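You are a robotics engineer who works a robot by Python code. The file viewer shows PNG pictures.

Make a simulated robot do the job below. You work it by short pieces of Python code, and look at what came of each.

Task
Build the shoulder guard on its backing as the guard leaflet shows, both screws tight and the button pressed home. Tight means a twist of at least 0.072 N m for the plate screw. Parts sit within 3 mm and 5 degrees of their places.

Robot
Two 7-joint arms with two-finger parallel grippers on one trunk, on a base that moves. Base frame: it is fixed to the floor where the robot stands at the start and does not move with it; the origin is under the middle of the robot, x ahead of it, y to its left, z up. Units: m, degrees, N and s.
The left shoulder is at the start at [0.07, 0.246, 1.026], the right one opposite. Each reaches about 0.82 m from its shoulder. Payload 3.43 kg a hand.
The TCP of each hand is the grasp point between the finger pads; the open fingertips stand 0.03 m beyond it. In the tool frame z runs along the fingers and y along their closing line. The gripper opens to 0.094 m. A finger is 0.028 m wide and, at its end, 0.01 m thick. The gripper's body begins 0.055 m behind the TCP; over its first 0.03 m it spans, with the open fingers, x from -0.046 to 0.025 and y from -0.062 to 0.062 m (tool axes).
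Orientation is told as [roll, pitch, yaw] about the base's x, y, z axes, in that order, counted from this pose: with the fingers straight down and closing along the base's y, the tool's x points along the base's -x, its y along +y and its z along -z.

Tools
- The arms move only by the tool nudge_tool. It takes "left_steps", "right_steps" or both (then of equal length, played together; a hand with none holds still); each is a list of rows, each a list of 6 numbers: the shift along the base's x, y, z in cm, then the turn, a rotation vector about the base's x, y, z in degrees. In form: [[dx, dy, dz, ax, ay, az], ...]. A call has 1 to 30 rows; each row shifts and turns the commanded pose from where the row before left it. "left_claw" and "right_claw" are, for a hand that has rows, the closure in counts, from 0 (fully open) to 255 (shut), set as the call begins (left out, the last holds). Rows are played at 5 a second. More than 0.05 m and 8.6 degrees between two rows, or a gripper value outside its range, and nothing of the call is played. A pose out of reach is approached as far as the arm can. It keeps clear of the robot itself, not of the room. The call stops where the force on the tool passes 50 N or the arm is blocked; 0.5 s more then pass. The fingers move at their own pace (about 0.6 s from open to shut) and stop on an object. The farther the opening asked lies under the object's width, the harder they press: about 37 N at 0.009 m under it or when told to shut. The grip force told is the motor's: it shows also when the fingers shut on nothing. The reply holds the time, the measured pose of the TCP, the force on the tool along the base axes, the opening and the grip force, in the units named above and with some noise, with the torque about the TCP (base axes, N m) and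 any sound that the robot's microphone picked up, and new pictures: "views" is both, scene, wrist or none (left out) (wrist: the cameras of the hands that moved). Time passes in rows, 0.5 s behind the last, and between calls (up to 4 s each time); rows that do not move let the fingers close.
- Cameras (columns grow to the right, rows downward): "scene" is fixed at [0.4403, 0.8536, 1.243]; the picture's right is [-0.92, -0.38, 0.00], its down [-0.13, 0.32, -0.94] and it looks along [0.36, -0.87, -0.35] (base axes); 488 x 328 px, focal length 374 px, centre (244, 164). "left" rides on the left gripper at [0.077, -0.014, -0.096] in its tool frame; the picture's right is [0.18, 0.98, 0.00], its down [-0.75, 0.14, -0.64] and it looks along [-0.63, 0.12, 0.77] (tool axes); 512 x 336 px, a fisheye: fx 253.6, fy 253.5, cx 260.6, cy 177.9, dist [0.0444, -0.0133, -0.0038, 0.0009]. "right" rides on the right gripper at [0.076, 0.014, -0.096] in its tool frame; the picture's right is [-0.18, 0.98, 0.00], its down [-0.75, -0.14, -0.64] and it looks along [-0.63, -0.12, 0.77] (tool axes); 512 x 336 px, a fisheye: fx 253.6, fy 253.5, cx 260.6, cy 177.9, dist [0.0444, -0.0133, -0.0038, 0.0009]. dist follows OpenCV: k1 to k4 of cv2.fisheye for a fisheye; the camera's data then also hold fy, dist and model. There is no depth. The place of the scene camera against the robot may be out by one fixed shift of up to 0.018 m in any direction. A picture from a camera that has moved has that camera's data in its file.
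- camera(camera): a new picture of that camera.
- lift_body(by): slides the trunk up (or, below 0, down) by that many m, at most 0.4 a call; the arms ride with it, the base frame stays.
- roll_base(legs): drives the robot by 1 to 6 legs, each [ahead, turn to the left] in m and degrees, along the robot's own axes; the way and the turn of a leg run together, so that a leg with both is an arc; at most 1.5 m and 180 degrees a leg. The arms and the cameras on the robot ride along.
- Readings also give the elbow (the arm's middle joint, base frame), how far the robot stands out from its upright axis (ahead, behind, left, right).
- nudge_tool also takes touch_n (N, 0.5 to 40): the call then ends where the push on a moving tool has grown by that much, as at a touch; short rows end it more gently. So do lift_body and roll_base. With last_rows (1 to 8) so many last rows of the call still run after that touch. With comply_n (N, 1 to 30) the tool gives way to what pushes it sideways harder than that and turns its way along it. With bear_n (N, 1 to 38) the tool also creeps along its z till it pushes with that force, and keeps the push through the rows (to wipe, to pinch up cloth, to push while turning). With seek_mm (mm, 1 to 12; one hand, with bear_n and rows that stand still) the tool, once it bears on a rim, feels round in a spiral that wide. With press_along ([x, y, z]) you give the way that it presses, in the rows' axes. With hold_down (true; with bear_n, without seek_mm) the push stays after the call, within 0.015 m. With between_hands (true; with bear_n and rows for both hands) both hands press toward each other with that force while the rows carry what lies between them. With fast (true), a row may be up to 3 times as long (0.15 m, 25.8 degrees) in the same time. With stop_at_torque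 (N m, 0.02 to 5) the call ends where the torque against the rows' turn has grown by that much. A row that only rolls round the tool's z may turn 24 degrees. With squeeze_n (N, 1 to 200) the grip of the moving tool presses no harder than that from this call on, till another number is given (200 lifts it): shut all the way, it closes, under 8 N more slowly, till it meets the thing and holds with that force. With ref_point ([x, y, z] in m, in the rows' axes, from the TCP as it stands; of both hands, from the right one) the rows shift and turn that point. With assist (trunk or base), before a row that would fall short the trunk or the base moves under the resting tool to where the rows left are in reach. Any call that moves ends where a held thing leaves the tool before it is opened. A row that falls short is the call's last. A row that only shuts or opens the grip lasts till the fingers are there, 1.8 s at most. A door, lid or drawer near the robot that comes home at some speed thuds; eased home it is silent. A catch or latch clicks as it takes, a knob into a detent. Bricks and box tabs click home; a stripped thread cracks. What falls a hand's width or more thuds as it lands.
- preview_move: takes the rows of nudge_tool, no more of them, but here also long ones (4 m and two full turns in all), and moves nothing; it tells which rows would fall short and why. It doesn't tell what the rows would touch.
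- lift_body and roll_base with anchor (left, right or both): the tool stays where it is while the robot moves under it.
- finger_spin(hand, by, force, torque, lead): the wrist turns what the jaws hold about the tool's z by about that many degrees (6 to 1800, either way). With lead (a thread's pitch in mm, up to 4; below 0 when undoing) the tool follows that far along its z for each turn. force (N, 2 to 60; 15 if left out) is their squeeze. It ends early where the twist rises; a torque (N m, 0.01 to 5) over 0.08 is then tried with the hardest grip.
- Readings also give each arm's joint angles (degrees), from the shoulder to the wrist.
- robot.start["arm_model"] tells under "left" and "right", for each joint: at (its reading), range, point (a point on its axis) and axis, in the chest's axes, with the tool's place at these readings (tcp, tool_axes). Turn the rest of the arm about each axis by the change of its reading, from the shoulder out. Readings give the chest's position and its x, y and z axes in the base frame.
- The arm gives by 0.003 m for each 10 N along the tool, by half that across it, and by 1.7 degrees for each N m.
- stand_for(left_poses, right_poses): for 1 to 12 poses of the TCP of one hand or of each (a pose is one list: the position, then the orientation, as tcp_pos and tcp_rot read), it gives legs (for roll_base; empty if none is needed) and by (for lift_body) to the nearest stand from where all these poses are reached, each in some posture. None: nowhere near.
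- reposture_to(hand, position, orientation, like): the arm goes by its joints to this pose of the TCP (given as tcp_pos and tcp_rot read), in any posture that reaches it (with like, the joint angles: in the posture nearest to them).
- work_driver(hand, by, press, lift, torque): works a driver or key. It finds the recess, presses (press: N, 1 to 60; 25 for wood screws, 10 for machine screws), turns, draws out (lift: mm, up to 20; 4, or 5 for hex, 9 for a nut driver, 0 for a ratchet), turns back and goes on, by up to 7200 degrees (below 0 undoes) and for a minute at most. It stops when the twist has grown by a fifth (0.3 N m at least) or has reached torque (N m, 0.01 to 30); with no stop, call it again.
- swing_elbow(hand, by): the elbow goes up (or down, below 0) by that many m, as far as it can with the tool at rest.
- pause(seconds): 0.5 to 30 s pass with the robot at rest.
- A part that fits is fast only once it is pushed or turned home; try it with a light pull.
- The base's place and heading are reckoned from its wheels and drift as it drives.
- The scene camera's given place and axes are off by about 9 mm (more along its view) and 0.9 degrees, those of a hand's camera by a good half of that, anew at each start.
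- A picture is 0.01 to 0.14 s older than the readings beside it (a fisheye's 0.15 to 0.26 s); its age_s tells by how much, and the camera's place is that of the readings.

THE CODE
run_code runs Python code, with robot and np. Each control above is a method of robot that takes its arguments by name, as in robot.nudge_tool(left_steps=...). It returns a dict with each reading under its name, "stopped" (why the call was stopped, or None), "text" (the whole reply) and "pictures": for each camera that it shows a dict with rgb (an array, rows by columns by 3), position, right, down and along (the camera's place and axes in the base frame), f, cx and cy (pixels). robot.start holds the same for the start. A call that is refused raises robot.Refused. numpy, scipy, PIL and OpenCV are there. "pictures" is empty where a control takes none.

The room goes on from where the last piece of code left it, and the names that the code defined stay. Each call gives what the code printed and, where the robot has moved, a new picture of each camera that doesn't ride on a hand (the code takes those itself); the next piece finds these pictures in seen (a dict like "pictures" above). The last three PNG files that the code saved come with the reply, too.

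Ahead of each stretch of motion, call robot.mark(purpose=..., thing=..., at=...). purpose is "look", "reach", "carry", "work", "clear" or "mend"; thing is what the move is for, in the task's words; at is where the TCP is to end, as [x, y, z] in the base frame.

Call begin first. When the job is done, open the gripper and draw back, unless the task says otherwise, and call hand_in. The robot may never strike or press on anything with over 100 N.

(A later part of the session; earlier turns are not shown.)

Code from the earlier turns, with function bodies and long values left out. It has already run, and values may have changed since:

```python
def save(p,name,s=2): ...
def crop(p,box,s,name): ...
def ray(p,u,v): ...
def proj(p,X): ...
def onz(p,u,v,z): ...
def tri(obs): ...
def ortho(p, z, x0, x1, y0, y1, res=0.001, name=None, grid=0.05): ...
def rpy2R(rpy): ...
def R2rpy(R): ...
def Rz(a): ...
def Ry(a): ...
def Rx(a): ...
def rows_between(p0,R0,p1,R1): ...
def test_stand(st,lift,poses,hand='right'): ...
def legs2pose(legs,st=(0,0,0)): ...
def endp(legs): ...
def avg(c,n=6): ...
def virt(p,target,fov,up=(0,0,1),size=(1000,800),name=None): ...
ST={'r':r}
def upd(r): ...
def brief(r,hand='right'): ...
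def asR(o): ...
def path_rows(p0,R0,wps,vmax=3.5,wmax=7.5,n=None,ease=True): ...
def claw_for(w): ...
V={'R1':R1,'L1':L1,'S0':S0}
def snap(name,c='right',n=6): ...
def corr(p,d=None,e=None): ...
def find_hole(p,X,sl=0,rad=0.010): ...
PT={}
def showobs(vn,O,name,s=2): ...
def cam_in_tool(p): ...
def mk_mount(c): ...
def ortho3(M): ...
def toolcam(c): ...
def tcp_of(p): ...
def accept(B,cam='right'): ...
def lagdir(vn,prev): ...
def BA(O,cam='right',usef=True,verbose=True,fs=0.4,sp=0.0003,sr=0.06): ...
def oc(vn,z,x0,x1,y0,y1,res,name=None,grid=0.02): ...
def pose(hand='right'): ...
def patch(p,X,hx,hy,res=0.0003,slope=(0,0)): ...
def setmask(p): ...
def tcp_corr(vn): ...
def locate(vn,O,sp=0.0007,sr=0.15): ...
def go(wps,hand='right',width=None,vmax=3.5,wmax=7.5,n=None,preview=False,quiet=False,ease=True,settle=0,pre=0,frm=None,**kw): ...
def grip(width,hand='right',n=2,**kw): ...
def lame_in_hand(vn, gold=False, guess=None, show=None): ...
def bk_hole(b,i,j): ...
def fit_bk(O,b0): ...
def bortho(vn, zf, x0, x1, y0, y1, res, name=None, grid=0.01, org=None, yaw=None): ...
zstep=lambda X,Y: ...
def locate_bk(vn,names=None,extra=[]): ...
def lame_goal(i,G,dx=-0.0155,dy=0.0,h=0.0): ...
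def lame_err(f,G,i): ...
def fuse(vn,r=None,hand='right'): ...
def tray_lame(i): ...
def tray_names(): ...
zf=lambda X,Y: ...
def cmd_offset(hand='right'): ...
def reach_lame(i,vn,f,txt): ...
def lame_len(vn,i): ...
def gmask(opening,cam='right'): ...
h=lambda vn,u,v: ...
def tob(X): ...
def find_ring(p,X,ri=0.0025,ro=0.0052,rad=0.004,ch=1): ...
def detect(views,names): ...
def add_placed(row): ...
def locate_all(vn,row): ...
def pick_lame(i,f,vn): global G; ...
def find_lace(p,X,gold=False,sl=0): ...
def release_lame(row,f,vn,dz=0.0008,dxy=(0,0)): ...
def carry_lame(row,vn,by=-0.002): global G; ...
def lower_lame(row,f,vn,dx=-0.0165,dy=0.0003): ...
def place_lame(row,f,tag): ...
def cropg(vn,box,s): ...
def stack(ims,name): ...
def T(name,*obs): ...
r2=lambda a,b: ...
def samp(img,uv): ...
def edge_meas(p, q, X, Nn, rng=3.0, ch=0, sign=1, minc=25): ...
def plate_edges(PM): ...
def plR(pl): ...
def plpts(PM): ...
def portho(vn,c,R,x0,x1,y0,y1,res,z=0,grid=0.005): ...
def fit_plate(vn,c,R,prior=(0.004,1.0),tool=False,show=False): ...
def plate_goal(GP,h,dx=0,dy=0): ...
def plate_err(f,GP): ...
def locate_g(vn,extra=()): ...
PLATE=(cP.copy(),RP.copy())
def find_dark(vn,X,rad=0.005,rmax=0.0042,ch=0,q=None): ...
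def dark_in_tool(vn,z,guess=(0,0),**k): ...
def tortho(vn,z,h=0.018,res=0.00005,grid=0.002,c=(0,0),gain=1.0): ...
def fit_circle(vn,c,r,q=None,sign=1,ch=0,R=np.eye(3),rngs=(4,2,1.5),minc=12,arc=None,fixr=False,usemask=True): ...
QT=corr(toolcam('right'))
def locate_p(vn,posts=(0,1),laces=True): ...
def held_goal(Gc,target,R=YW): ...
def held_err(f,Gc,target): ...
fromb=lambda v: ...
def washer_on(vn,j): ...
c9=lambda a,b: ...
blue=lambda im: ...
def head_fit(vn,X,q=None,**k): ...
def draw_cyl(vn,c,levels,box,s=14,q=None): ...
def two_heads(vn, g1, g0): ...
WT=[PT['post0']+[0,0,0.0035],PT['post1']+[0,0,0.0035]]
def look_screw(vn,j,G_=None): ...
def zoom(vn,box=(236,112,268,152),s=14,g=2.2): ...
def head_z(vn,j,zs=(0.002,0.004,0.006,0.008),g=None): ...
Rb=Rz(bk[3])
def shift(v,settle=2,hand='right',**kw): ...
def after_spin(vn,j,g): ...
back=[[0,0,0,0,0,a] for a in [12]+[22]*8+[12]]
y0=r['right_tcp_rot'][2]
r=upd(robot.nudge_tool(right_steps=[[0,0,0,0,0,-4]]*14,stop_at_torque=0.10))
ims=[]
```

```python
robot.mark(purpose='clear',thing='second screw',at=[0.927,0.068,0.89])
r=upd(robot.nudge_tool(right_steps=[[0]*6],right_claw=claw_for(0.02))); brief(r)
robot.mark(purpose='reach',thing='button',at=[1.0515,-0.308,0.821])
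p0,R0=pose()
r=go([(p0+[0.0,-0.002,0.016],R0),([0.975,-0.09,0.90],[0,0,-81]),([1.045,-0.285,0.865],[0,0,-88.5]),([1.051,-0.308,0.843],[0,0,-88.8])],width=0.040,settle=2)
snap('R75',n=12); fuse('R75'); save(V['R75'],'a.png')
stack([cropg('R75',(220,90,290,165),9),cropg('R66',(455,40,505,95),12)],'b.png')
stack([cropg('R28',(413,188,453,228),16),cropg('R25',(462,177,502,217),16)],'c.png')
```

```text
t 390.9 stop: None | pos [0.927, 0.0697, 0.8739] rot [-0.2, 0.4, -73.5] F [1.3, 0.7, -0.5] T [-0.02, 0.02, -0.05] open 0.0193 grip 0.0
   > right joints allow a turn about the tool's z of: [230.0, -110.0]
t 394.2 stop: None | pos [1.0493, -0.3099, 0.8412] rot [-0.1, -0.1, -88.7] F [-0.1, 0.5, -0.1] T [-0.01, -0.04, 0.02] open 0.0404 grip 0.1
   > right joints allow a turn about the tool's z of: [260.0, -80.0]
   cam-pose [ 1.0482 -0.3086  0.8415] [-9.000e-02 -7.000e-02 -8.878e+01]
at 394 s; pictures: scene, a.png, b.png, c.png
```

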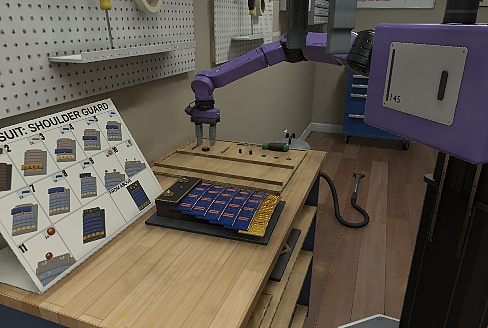

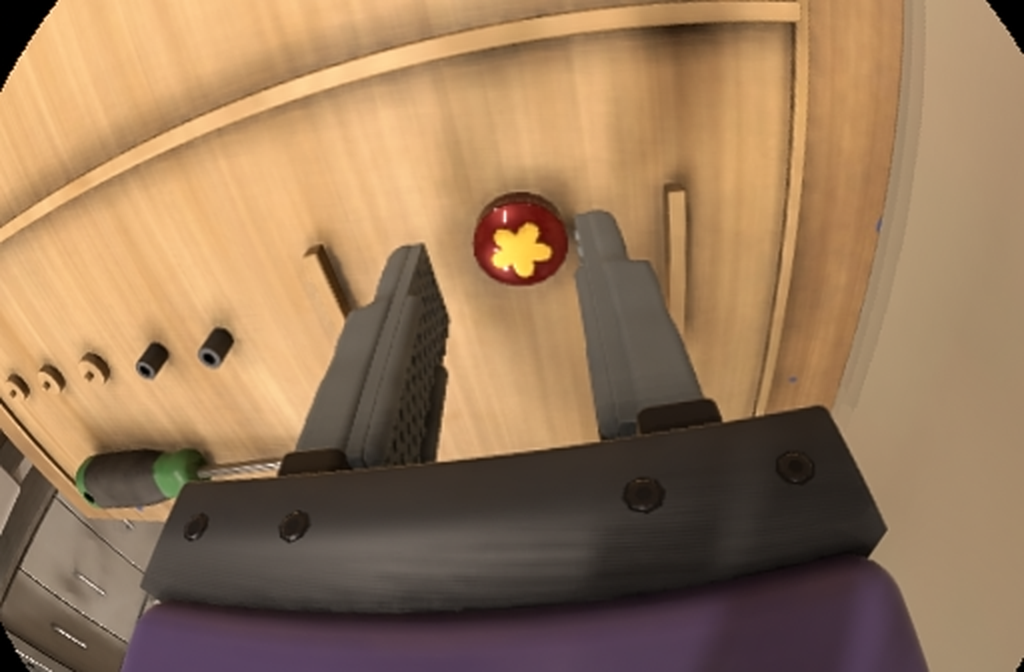

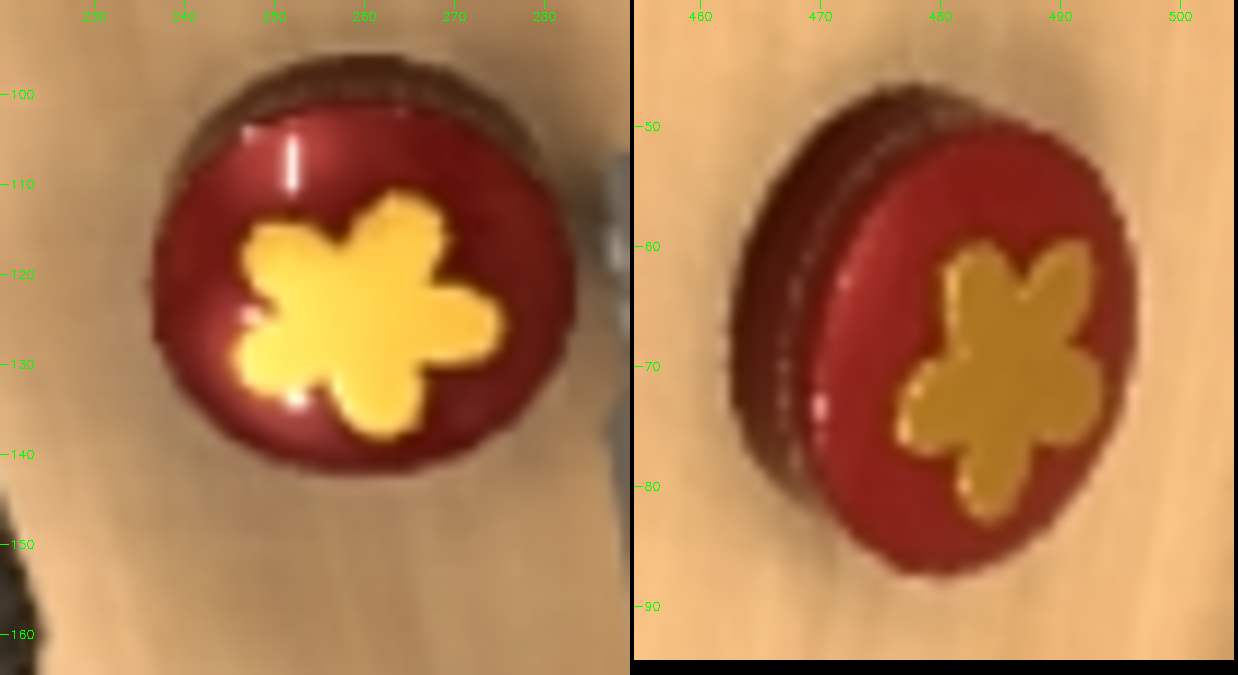

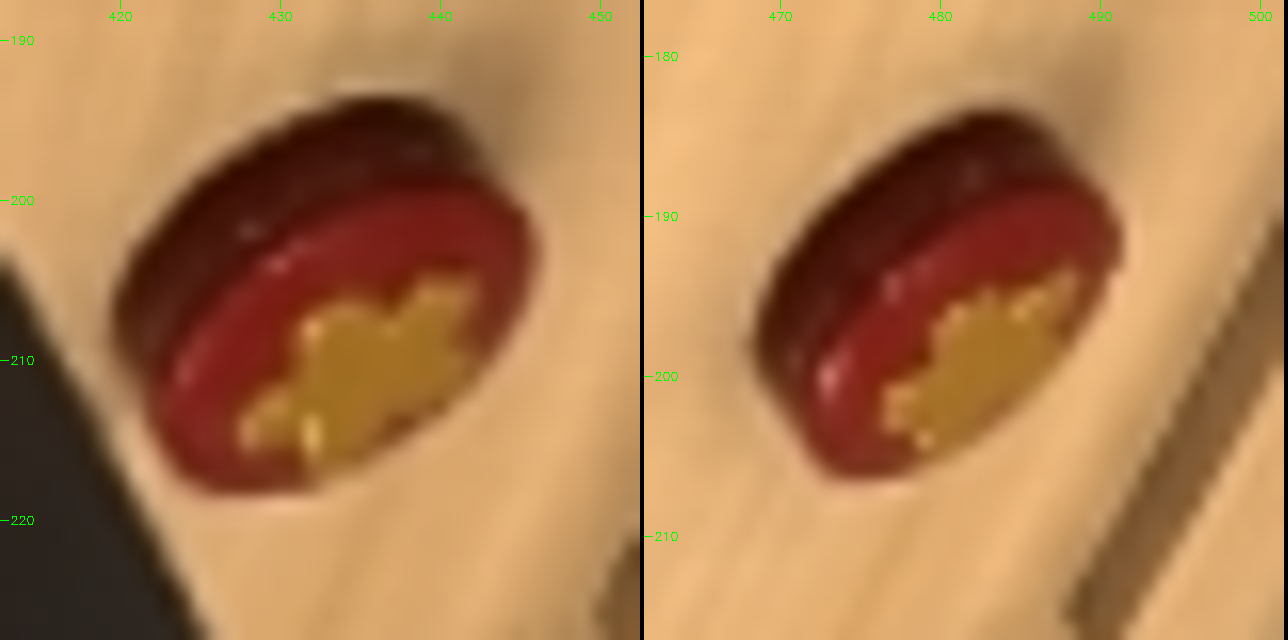

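```python
print(pose())
print(V['R75'].keys())
from PIL import Image
im=V['R75']['rgb']
Image.fromarray(np.asarray(im).astype(np.uint8)).resize((1024,672),Image.LANCZOS).save('a.png')
```

```text
(array([ 1.0481834 , -0.30860951,  0.84151936]), array([[-0.02137099,  0.99972588, -0.00161791],
       [ 0.9997589 ,  0.0213587 , -0.00134302],
       [-0.00127497, -0.00156045, -1.00000018]]))
dict_keys(['position', 'right', 'down', 'along', 'f', 'cx', 'cy', 'fy', 'dist', 'model', 'age_s', 'rgb', 'rgbf', 'cam', 'possd', 'reply', 'tcp', 'opening', 'e'])
at 394 s; pictures: a.png
```

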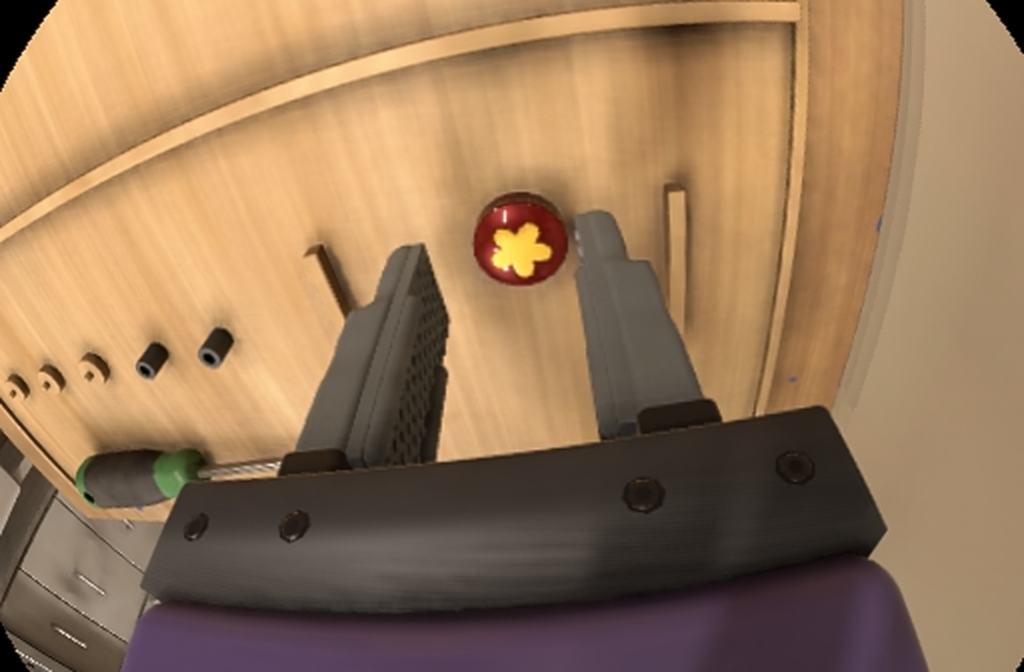

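```python
crop(V['R75'],(220,80,300,160),10,'a.png')
f=tcp_corr('R75'); print(f[0],R2rpy(f[1]))
for z in (0.7877,0.792,0.796,0.800):
    pass
ims=[portho('R75',np.array([1.0515,-0.308,0]),np.eye(3),-0.025,0.025,-0.025,0.025,0.0001,z=z) for z in (0.7877,0.796,0.800)]
Image.fromarray(np.concatenate(ims,1)).save('b.png')
print(list(V.keys())[-12:])
```

```text
[ 1.04874481 -0.30925407  0.84136177] [-9.18670055e-02 -7.40015226e-02 -8.87756970e+01]
['R64', 'R65', 'R66', 'R67', 'R68', 'R69', 'R70', 'R71', 'R72', 'R73', 'R74', 'R75']
at 394 s; pictures: a.png, b.png
```

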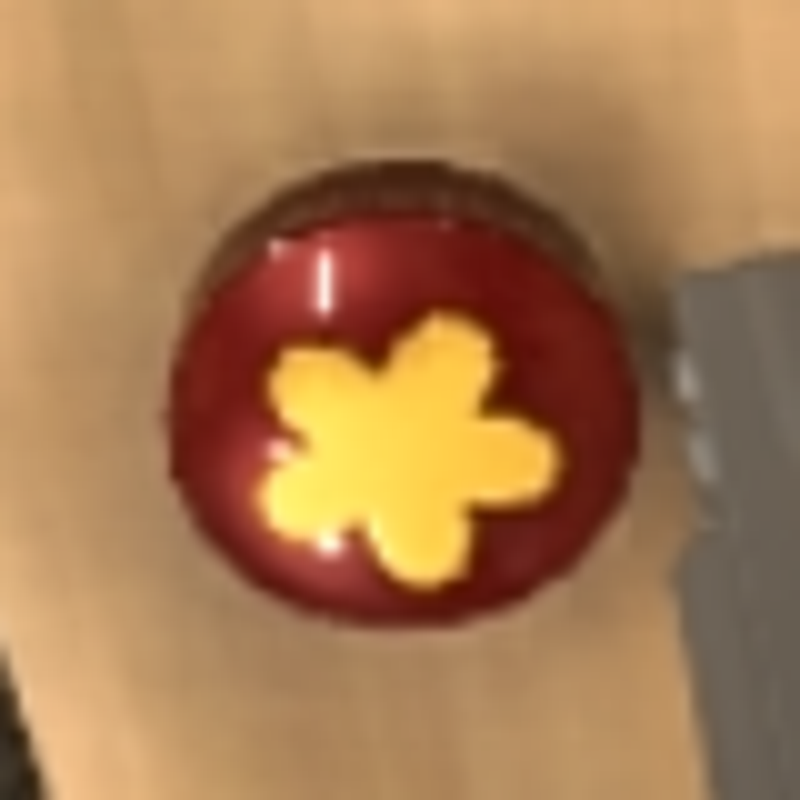

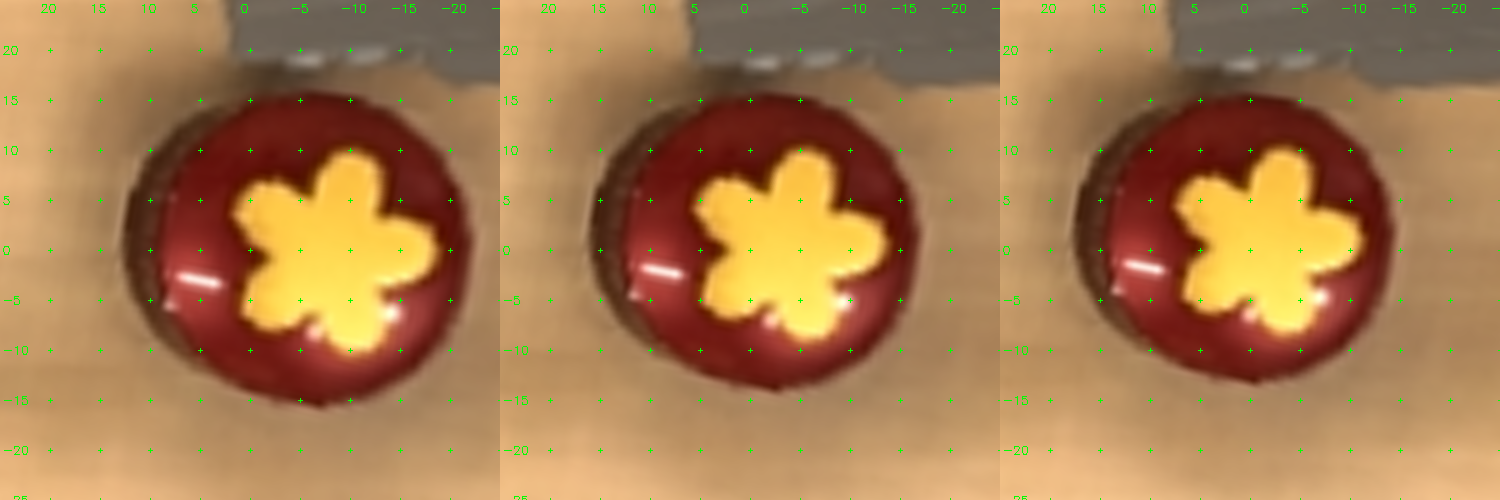

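```python
o=fit_circle('R75',[1.0524,-0.3101,0.7877],0.0146,arc=(50,130),fixr=True,usemask=False,minc=8); print(o)
o2=fit_circle('R75',[1.0524,-0.3101,0.7963],0.0146,arc=(170,370),usemask=False,minc=8,ch=1); print(o2)
BT=np.array([1.0524,-0.3101,0.8207])
robot.mark(purpose='reach',thing='red button',at=BT.tolist())
r=go([(BT+[0,0,0.010],[0,0,-88.8]),(BT,[0,0,-88.8])],frm=f,n=5,settle=2,touch_n=5)
snap('R76'); fuse('R76'); f=tcp_corr('R76'); print(f[0],R2rpy(f[1]))
crop(V['R76'],(180,60,340,190),6,'a.png')
Image.fromarray(np.concatenate([tortho('R76',z,h=0.025,res=0.0001,grid=0.005) for z in (0.033,0.0245)],1)).save('b.png')
```

```text
(array([ 1.05239087, -0.30977685,  0.7877    ]), np.float64(0.014600035651464945), 24, 0.1494842950244864)
(array([ 1.05236004, -0.30988504,  0.7963    ]), np.float64(0.014795148098312194), 24, 0.1611110331910504)
t 395.8 stop: None | pos [1.0527, -0.308, 0.8227] rot [0.0, -0.2, -88.7] F [-0.4, 0.4, 0.0] T [0.02, 0.01, 0.03] open 0.0404 grip 0.2
   > right joints allow a turn about the tool's z of: [260.0, -80.0]
   cam-pose [ 1.0523 -0.3092  0.8214] [ 0.000e+00 -4.000e-02 -8.879e+01]
[ 1.05251539 -0.30857482  0.82208557] [ 3.56254045e-03 -4.48654368e-02 -8.87852947e+01]
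at 396 s; pictures: scene, a.png, b.png
```

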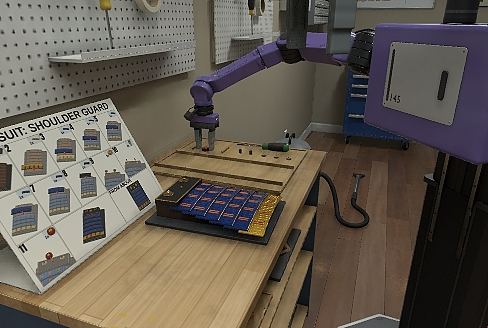

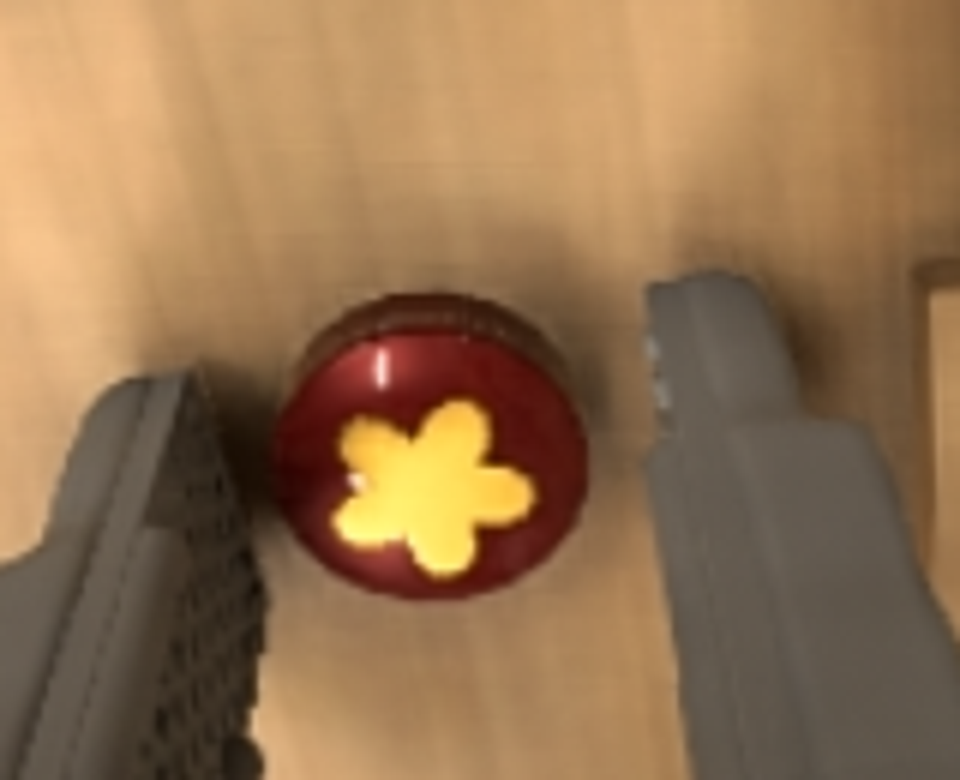

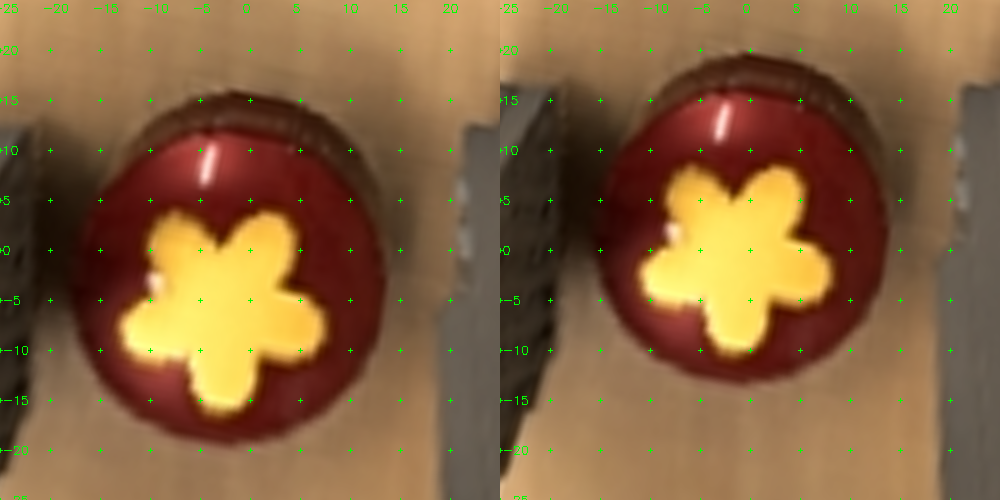

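```python
print(fit_circle('R76',[1.0524,-0.3090,0.7877],0.0146,arc=(50,130),fixr=True,usemask=False,minc=8))
print(fit_circle('R76',[1.0524,-0.3090,0.7963],0.0146,arc=(170,370),usemask=False,minc=8,ch=1))
for z in (0.0335,0.0345):
    print('QT base',z,fit_circle('R76',[0,0,z],0.0147,q=QT,arc=(-40,40),fixr=True,usemask=False,minc=8))
for z in (0.025,0.026):
    print('QT ring',z,fit_circle('R76',[0,0,z],0.0147,q=QT,arc=(80,280),usemask=False,minc=8,ch=1))
print(QT['position'],corr(toolcam('right'))['position'],QT['along'],corr(toolcam('right'))['along'])
```

```text
(array([ 1.05127316, -0.30795811,  0.7877    ]), np.float64(0.014600334936167319), 24, 0.23056137469258547)
(array([ 1.05136131, -0.3080367 ,  0.7963    ]), np.float64(0.0148686820046098), 22, 0.14249114222564013)
QT base 0.0335 (array([ 0.0009358 , -0.00114421,  0.0335    ]), np.float64(0.014700339279601899), 24, 0.20464301530101725)
QT base 0.0345 (array([ 0.00049826, -0.00129476,  0.0345    ]), np.float64(0.014700409009045023), 24, 0.21511817910963207)
QT ring 0.025 (array([ 0.00114133, -0.0010206 ,  0.025     ]), np.float64(0.014808579285963182), 22, 0.13363662745308252)
QT ring 0.026 (array([ 0.00054597, -0.00117197,  0.026     ]), np.float64(0.014932195040569498), 22, 0.13279732890773055)
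[ 0.07291634  0.01721799 -0.09549011] [ 0.07291634  0.01721799 -0.09549011] [-0.63879111 -0.11687336  0.76045153] [-0.63879111 -0.11687336  0.76045153]
at 396 s; pictures: none, as the robot has not moved
```

```python
r=grip(0.018,n=4)
snap('R77'); fuse('R77'); f=tcp_corr('R77'); print(f[0],R2rpy(f[1]))
crop(V['R77'],(180,60,340,190),6,'a.png')
for z in (0.0335,0.0345):
    print('QT base',z,fit_circle('R77',[0,0,z],0.0147,q=QT,arc=(-40,40),fixr=True,usemask=False,minc=8))
for z in (0.025,0.026):
    print('QT ring',z,fit_circle('R77',[0,0,z],0.0148,q=QT,arc=(120,240),fixr=True,usemask=False,minc=8,ch=1))
print(r['text'])
```

```text
t 397.0 stop: None | pos [1.0528, -0.3081, 0.8225] rot [0.0, -0.2, -88.7] F [-0.5, -0.1, 0.5] T [0.03, 0.02, -0.04] open 0.0287 grip 37.3
   > right joints allow a turn about the tool's z of: [260.0, -80.0]
[ 1.05266387 -0.30862817  0.82188229] [-1.43285098e-03 -4.61076309e-02 -8.87802992e+01]
QT base 0.0335 (array([0.00041042, 0.00021068, 0.0335    ]), np.float64(0.01470006979801936), 24, 0.14891844378851687)
QT base 0.0345 (array([-2.83533855e-05,  7.35726241e-05,  3.45000000e-02]), np.float64(0.014700119342642908), 24, 0.15865047650937011)
QT ring 0.025 (array([0.00039941, 0.00013047, 0.025     ]), np.float64(0.014799584963437782), 22, 0.27418380277598947)
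QT ring 0.026 (array([-3.31237257e-04, -5.23441412e-05,  2.60000000e-02]), np.float64(0.014799713299644624), 22, 0.27470065935054655)
clock: 397.0
left_tcp_pos: [0.5516, 0.3427, 1.2333]
left_tcp_rot: [0.0, -0.2, 42.1]
left_wrist_force: [0.2, 0.1, 0.5]
left_mean force: [-0.14, 0.14, -0.15]
left_ft_torque: [-0.01, 0.0, 0.03]
left_opening: 0.0941
left_grasp_force: 0.1
left_joint angles: [165.4, 7.6, 22.2, 85.1, 19.0, -101.3, 52.7]
left_elbow: [0.2368, 0.2193, 1.4288]
right_tcp_pos: [1.0528, -0.3081, 0.8225]
right_tcp_rot: [0.0, -0.2, -88.7]
right_wrist_force: [-0.5, -0.1, 0.5]
right_mean force: [0.01, 0.25, -0.1]
right_ft_torque: [0.03, 0.02, -0.04]
right_opening: 0.0287
right_grasp_force: 37.3
right_joint angles: [110.2, 77.8, 36.0, 63.5, 90.6, 73.0, -91.0]
right_elbow: [0.7609, -0.3855, 1.1588]
right joints allow a turn about the tool's z of: [260.0, -80.0]
trunk travel left (down, up): [-0.736, 0.104]
robot x, y, heading: [0.2995, -0.0934, 42.1]
stands out: [0.545, 0.272, 0.339, 0.722]
chest position: [0.2975, -0.0984, 1.1556]
chest axes: [[0.7426, 0.6697, -0.0001], [-0.6697, 0.7426, 0.0002], [0.0002, -0.0001, 1.0]]
at 397 s; pictures: scene, a.png
```

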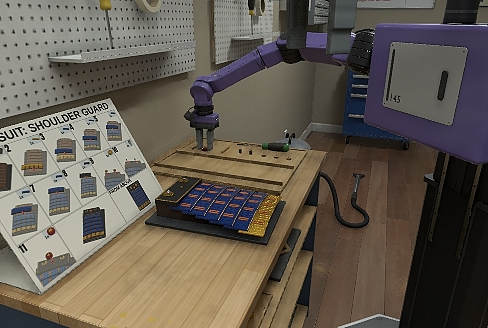

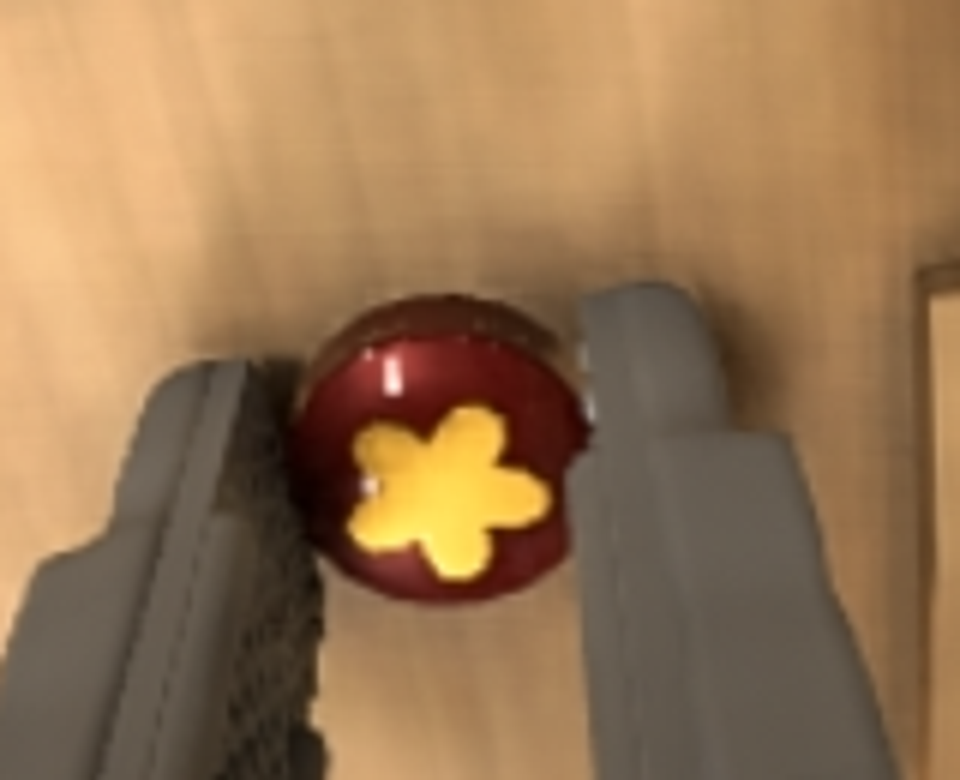

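```python
GB=np.array([0.0,0.0,0.0342])
print(PT['stud'],PT['post0'],PT['post1'])
tgt=PT['stud']+[0,0,0.007]
pg,Rg=held_goal(GB,tgt)
pg=pg-[0,0.002,0]   # known offset of readings at the backing
print(pg,R2rpy(Rg))
robot.mark(purpose='carry',thing='red button',at=(pg-[0,0,0.012]).tolist())
p0=f[0]
wps=[(p0+[0,0,0.030],[0,0,-88.8]),(np.array([1.035,-0.265,0.885]),[0,0,-88.5]),(np.array([0.925,0.065,0.905]),[0,0,-86.4]),(pg+[0,-0.003,0.012],Rg),(pg,Rg)]
r=go(wps,frm=f,settle=2,vmax=3.5)
snap('R78'); fuse('R78'); V['R78']['e'][1]+=0.002
f=locate_p('R78',posts=()); held_err(f,GB,PT['stud'])
save(V['R78'],'a.png',2) if False else crop(V['R78'],(0,0,512,336),2,'a.png')
crop(V['R78'],(160,30,360,190),5,'b.png')
```

```text
[0.91014905 0.11354719 0.84304594] [0.9209424  0.15761207 0.83924594] [0.92664475 0.07100951 0.83924594]
[0.91014905 0.11154719 0.88424594] [  0.     0.   -86.15]
t 400.7 stop: None | pos [0.9092, 0.1129, 0.8869] rot [-0.2, 0.0, -86.5] F [0.2, -0.1, -0.1] T [0.01, -0.01, 0.02] open 0.0287 grip 37.2
   > right joints allow a turn about the tool's z of: [210.0, -130.0]
   cam-pose [0.91   0.112  0.8853] [-6.00e-02  3.00e-02 -8.65e+01]
locate R78 e [-0.47  2.04  2.4 ] [ 0.    0.2  -0.09] edges [15, 4, 20, 5] pts [] 13 rms 0.52
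held vs target mm [-1.19  0.63 10.46] rpy [-2.600e-01  4.000e-02 -8.659e+01]
at 401 s; pictures: scene, a.png, b.png
```

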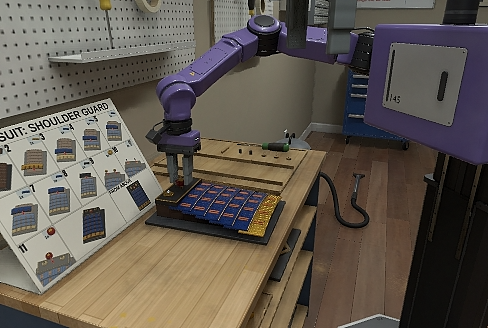

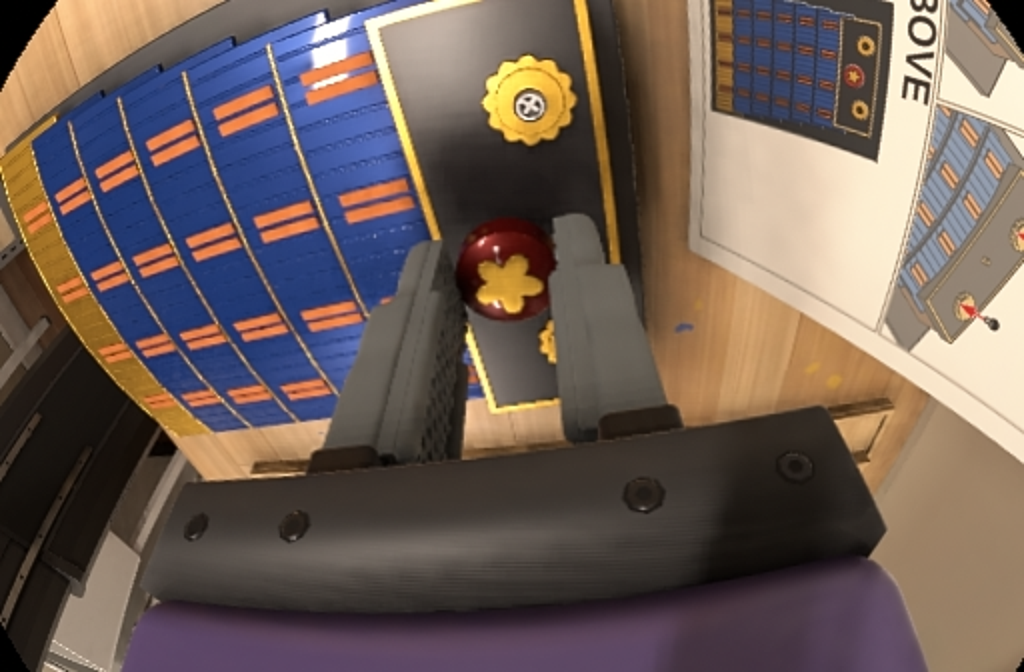

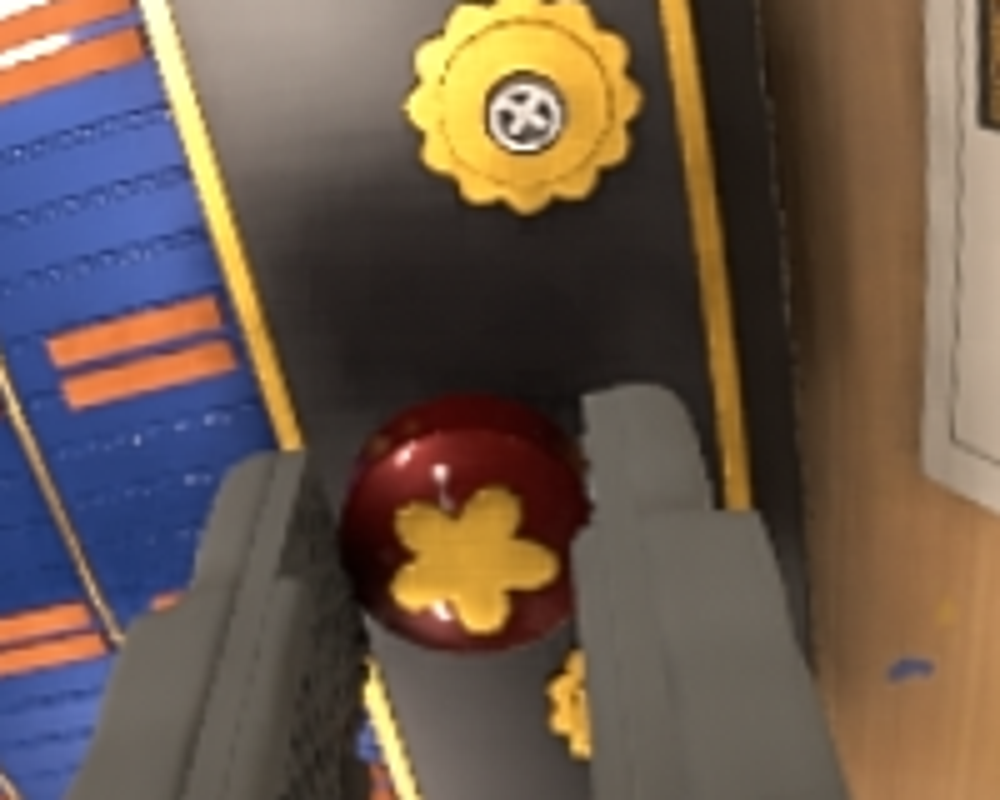

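```python
print(WT, tob(PT['stud']),tob(PT['post0']),tob(PT['post1']))
zt=PLATE[0][2]
print('plate z',zt)
for zz in (0.0055,0.006,0.0065):
    c=PT['post0'].copy(); c[2]=zt+zz
    o=fit_circle('R78',c,0.0035,sign=-1,ch=2,minc=8,usemask=False,rngs=(2,1.5,1.5))
    if o: print(zz,(tob(o[0])-tob(PT['post0'])).round(2),o[1:])
Image.fromarray(portho('R78',PT['post0']*[1,1,0],Rb,-0.016,0.016,-0.016,0.016,0.00005,z=zt+0.006,grid=0.002)).save('a.png')
for vn in ['R70','R71','R72','R73','R74']:
    print(vn,V[vn]['tcp'][0].round(4),V[vn].get('e'))
```

```text
[array([0.9209424 , 0.15761207, 0.84274594]), array([0.92664475, 0.07100951, 0.84274594])] [197.6   0.2  30.9] [211.33  43.44  27.1 ] [211.2  -43.35  27.1 ]
plate z 0.8379424517087378
0.0055 [-0.17 -0.89  4.2 ] (np.float64(0.003805349005894385), 36, 0.1251323808306512)
0.006 [-0.16 -0.78  4.7 ] (np.float64(0.003792814447183788), 36, 0.12700029997726817)
0.0065 [-0.15 -0.67  5.2 ] (np.float64(0.0037785388876169996), 36, 0.12609932708538255)
R70 [0.9288 0.0694 0.884 ] [-0.00050831  0.00236308  0.00148698  0.00042498  0.00177453 -0.00038744]
R71 [0.9263 0.0702 0.885 ] [ 7.66056873e-04  2.23646667e-03  1.49908774e-04  4.45388551e-04
  1.31518151e-03 -7.98672919e-06]
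R72 [0.9255 0.0697 0.8794] [ 0.00104677  0.00235441 -0.00094118  0.00136794  0.00178638  0.00030087]
R73 [0.9267 0.0686 0.8773] [ 8.84043469e-05  3.49976014e-03 -8.56733866e-04 -3.54870420e-03
  1.06759055e-03 -9.37400065e-05]
R74 [0.9269 0.0681 0.8759] [ 2.32027570e-05  3.51462487e-03 -2.68571791e-03 -2.10917645e-03
  2.69241155e-03  2.02255839e-04]
at 401 s; pictures: a.png
```

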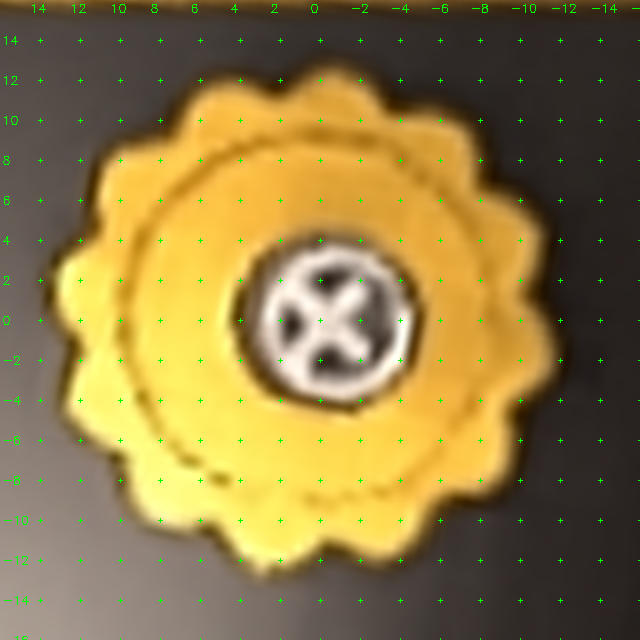

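```python
d=Rb@np.array([0.0011,-0.0008,0]); d[2]=-0.007
r=shift(d,settle=2,touch_n=3)
snap('R79'); fuse('R79'); V['R79']['e'][1]+=0.002
f=locate_p('R79',posts=()); held_err(f,GB,PT['stud'])
def headchk(vn):
    c=PT['post0'].copy(); c[2]=WT[0][2]+0.0038
    o=fit_circle(vn,c,0.0037,sign=-1,ch=2,minc=8,usemask=False,rngs=(2,1.5,1.5))
    if o: print('head0 vs post0',(tob(o[0])-tob(PT['post0'])).round(2),o[1:])
headchk('R79')
crop(V['R79'],(160,10,360,190),5,'a.png')
```

```text
t 401.6 stop: None | pos [0.9099, 0.1103, 0.8791] rot [-0.1, -0.1, -86.6] F [0.1, 0.1, -0.4] T [0.02, -0.01, 0.01] open 0.0287 grip 36.7
   > right joints allow a turn about the tool's z of: [210.0, -130.0]
locate R79 e [ 0.31  1.44 -0.22] [ 0.08  0.24 -0.07] edges [14, 4, 19, 5] pts [] 14 rms 0.52
held vs target mm [ 0.3  -0.55  1.78] rpy [-2.200e-01  8.000e-02 -8.666e+01]
head0 vs post0 [ 0.02 -0.27  7.3 ] (np.float64(0.00366625865954235), 36, 0.15103861168892457)
at 402 s; pictures: scene, a.png
```

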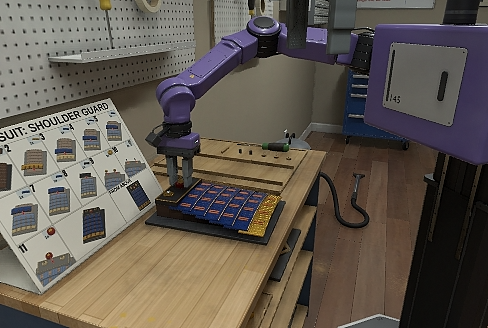

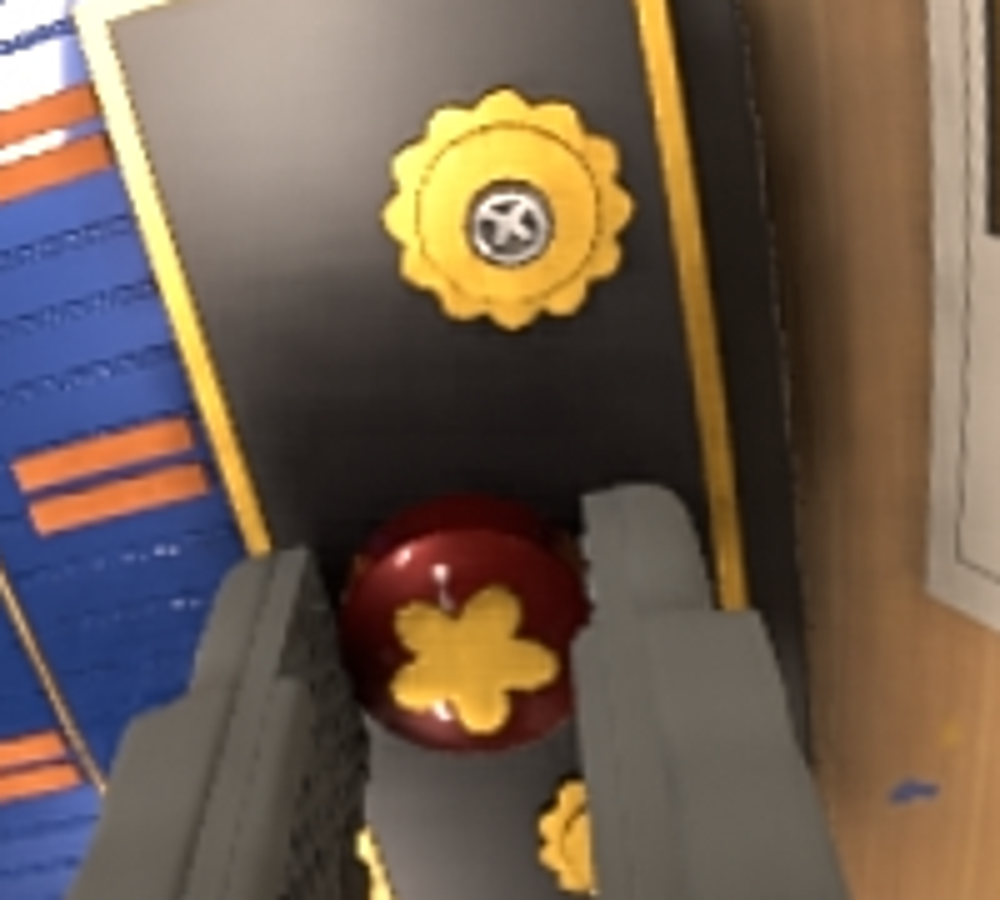

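```python
rows=[[-0.003,0.003,-0.1,0,0,0]]*8+[[0]*6]*2
r=upd(robot.nudge_tool(right_steps=rows,touch_n=4)); brief(r,'right')
print([l for l in r['text'].split('\n') if 'sound' in l.lower() or 'click' in l.lower() or 'heard' in l.lower()])
r=upd(robot.pause(seconds=0.5)) if False else r
snap('R80'); fuse('R80'); V['R80']['e'][1]+=0.002
f=locate_p('R80',posts=()); held_err(f,GB,PT['stud']); headchk('R80')
crop(V['R80'],(160,10,360,190),5,'a.png')
print(r['text'][:200])
```

```text
t 403.8 stop: stopped in row 9 (right hand): the force on the tool changed by as much as was asked; the commanded pose now lies on the row's line, as far along as the tool got | pos [0.9104, 0.1122, 0.8743] rot [0.2, 0.0, -86.5] F [-1.4, 0.4, -1.4] T [0.05, -0.07, 0.01] open 0.0287 grip 37.2
   > right joints allow a turn about the tool's z of: [210.0, -130.0]
   > heard: snap
   > stopped in row 9 (right hand): the force on the tool changed by as much as was asked; the commanded pose now lies on the row's line, as far along as the tool got
['heard: snap']
locate R80 e [-0.4   1.72 -0.56] [ 0.09  0.11 -0.08] edges [14, 4, 18, 5] pts [] 14 rms 0.47
held vs target mm [-0.02  0.1  -4.49] rpy [-4.000e-02  1.400e-01 -8.662e+01]
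head0 vs post0 [-0.07 -0.25  7.3 ] (np.float64(0.0037107737029678177), 36, 0.1740157929645819)
clock: 403.8
left_tcp_pos: [0.5513, 0.343, 1.2333]
left_tcp_rot: [0.0, -0.2, 42.1]
left_wrist_force: [-0.2, -1.2, 0.0]
left_ft_torque: [0.0, 0.01, 0.04]
left_opening: 0.0941
left_grasp_force: 0.1
left
at 404 s; pictures: scene, a.png
```

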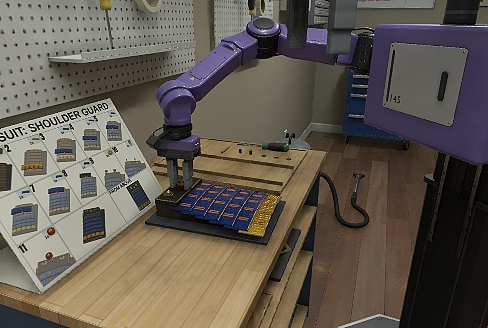

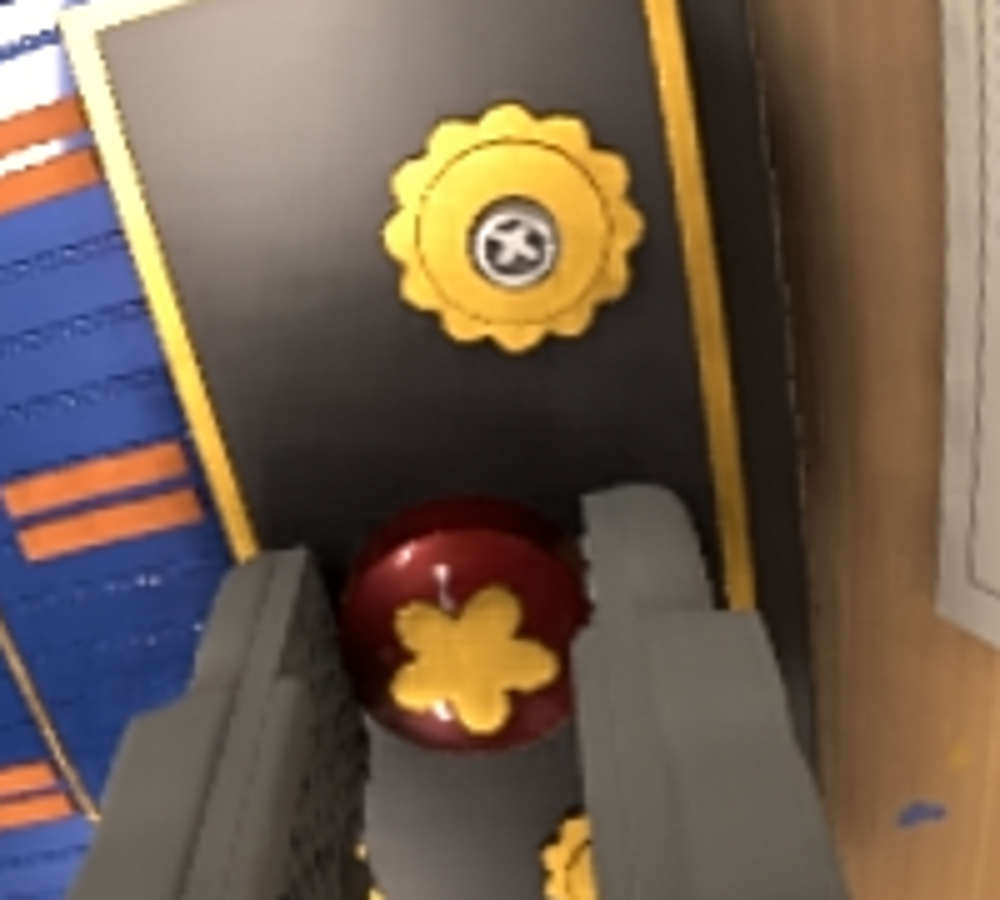

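```python
robot.mark(purpose='work',thing='red button',at=[0.9104,0.1122,0.8735])
z0=ST['r']['right_tcp_pos'][2]
r=upd(robot.nudge_tool(right_steps=[[0]*6]*5,bear_n=14)); brief(r,'right')
print(r['right_mean force'] if 'right_mean force' in r else None)
snap('R81'); fuse('R81'); V['R81']['e'][1]+=0.002
f=locate_p('R81',posts=()); held_err(f,GB,PT['stud']); headchk('R81')
print('ring in tool',fit_circle('R81',[0,0,0.0255],0.0148,q=QT,arc=(120,240),fixr=True,usemask=False,minc=5,ch=0))
crop(V['R81'],(160,10,360,190),5,'a.png')
```

```text
t 405.0 stop: None | pos [0.9103, 0.1121, 0.8742] rot [0.1, 0.2, -86.6] F [-0.2, -0.7, 13.9] T [0.0, 0.02, 0.01] open 0.0287 grip 37.1
   > right joints allow a turn about the tool's z of: [210.0, -130.0]
[-0.75, 0.22, 12.38]
locate R81 e [ 1.2   1.51 -0.63] [0.17 0.04 0.02] edges [14, 4, 18, 5] pts [] 14 rms 0.51
held vs target mm [-0.02  0.11 -4.63] rpy [  0.09   0.32 -86.67]
head0 vs post0 [-0.07 -0.23  7.3 ] (np.float64(0.003683547279088801), 36, 0.16263291961020476)
ring in tool (array([ 0.00055873, -0.00069077,  0.0255    ]), np.float64(0.014799496324159191), 12, 0.3649542726974798)
at 405 s; pictures: scene, a.png
```

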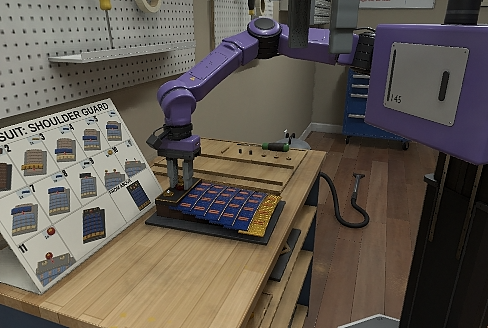

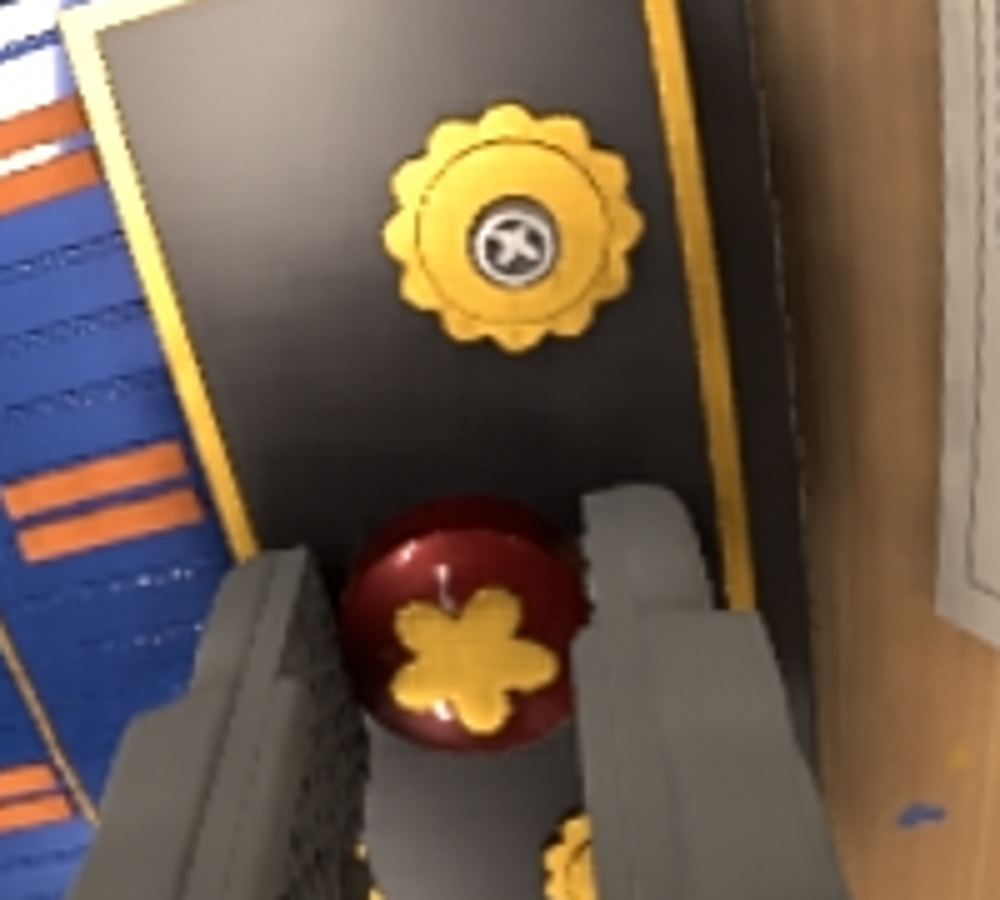

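```python
r=upd(robot.nudge_tool(right_steps=[[0,0,0.17,0,0,0]]*2+[[0]*6]*3)); brief(r,'right'); Fz=r['right_mean force'][2]; print(r['right_mean force'])
for k in range(3):
    if Fz<-1.8: break
    dz=min(0.0012,(Fz+2.6)*0.0003)
    r=upd(robot.nudge_tool(right_steps=[[0,0,dz*100,0,0,0]]+[[0]*6]*3)); brief(r,'right'); Fz=r['right_mean force'][2]; print(round(dz*1e3,2),r['right_mean force'])
    if r['right_tcp_pos'][2]>0.8752: break
snap('R82'); fuse('R82'); V['R82']['e'][1]+=0.002
f=locate_p('R82',posts=()); held_err(f,GB,PT['stud']); headchk('R82')
crop(V['R82'],(160,10,360,190),5,'a.png')
```

```text
t 406.1 stop: None | pos [0.9104, 0.1122, 0.8743] rot [0.0, 0.1, -86.5] F [-3.1, 0.3, 7.4] T [0.01, -0.01, 0.0] open 0.0287 grip 36.8
   > right joints allow a turn about the tool's z of: [210.0, -130.0]
[-2.97, -0.21, 7.41]
t 407.0 stop: None | pos [0.9105, 0.1122, 0.8743] rot [0.0, 0.1, -86.5] F [-3.3, 0.1, 5.2] T [0.01, -0.02, 0.0] open 0.0287 grip 37.1
   > right joints allow a turn about the tool's z of: [210.0, -130.0]
1.2 [-3.33, 0.3, 4.99]
t 407.9 stop: None | pos [0.9105, 0.1122, 0.8743] rot [-0.1, 0.0, -86.5] F [-3.0, 0.3, 1.0] T [0.05, -0.01, 0.0] open 0.0287 grip 36.6
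   > right joints allow a turn about the tool's z of: [210.0, -130.0]
1.2 [-3.52, 0.72, 2.0]
t 408.8 stop: None | pos [0.9105, 0.1122, 0.8743] rot [0.0, 0.1, -86.5] F [-1.5, 2.1, -0.2] T [0.06, -0.04, 0.0] open 0.0287 grip 36.5
   > right joints allow a turn about the tool's z of: [210.0, -130.0]
1.2 [-1.94, 1.9, -0.12]
locate R82 e [0.34 2.49 0.55] [ 0.13  0.13 -0.03] edges [14, 4, 18, 5] pts [] 14 rms 0.5
held vs target mm [-0.02  0.11 -4.51] rpy [-2.00e-02  1.60e-01 -8.66e+01]
head0 vs post0 [-0.1  -0.25  7.3 ] (np.float64(0.0036940359828144787), 36, 0.18312466933582977)
at 409 s; pictures: scene, a.png
```

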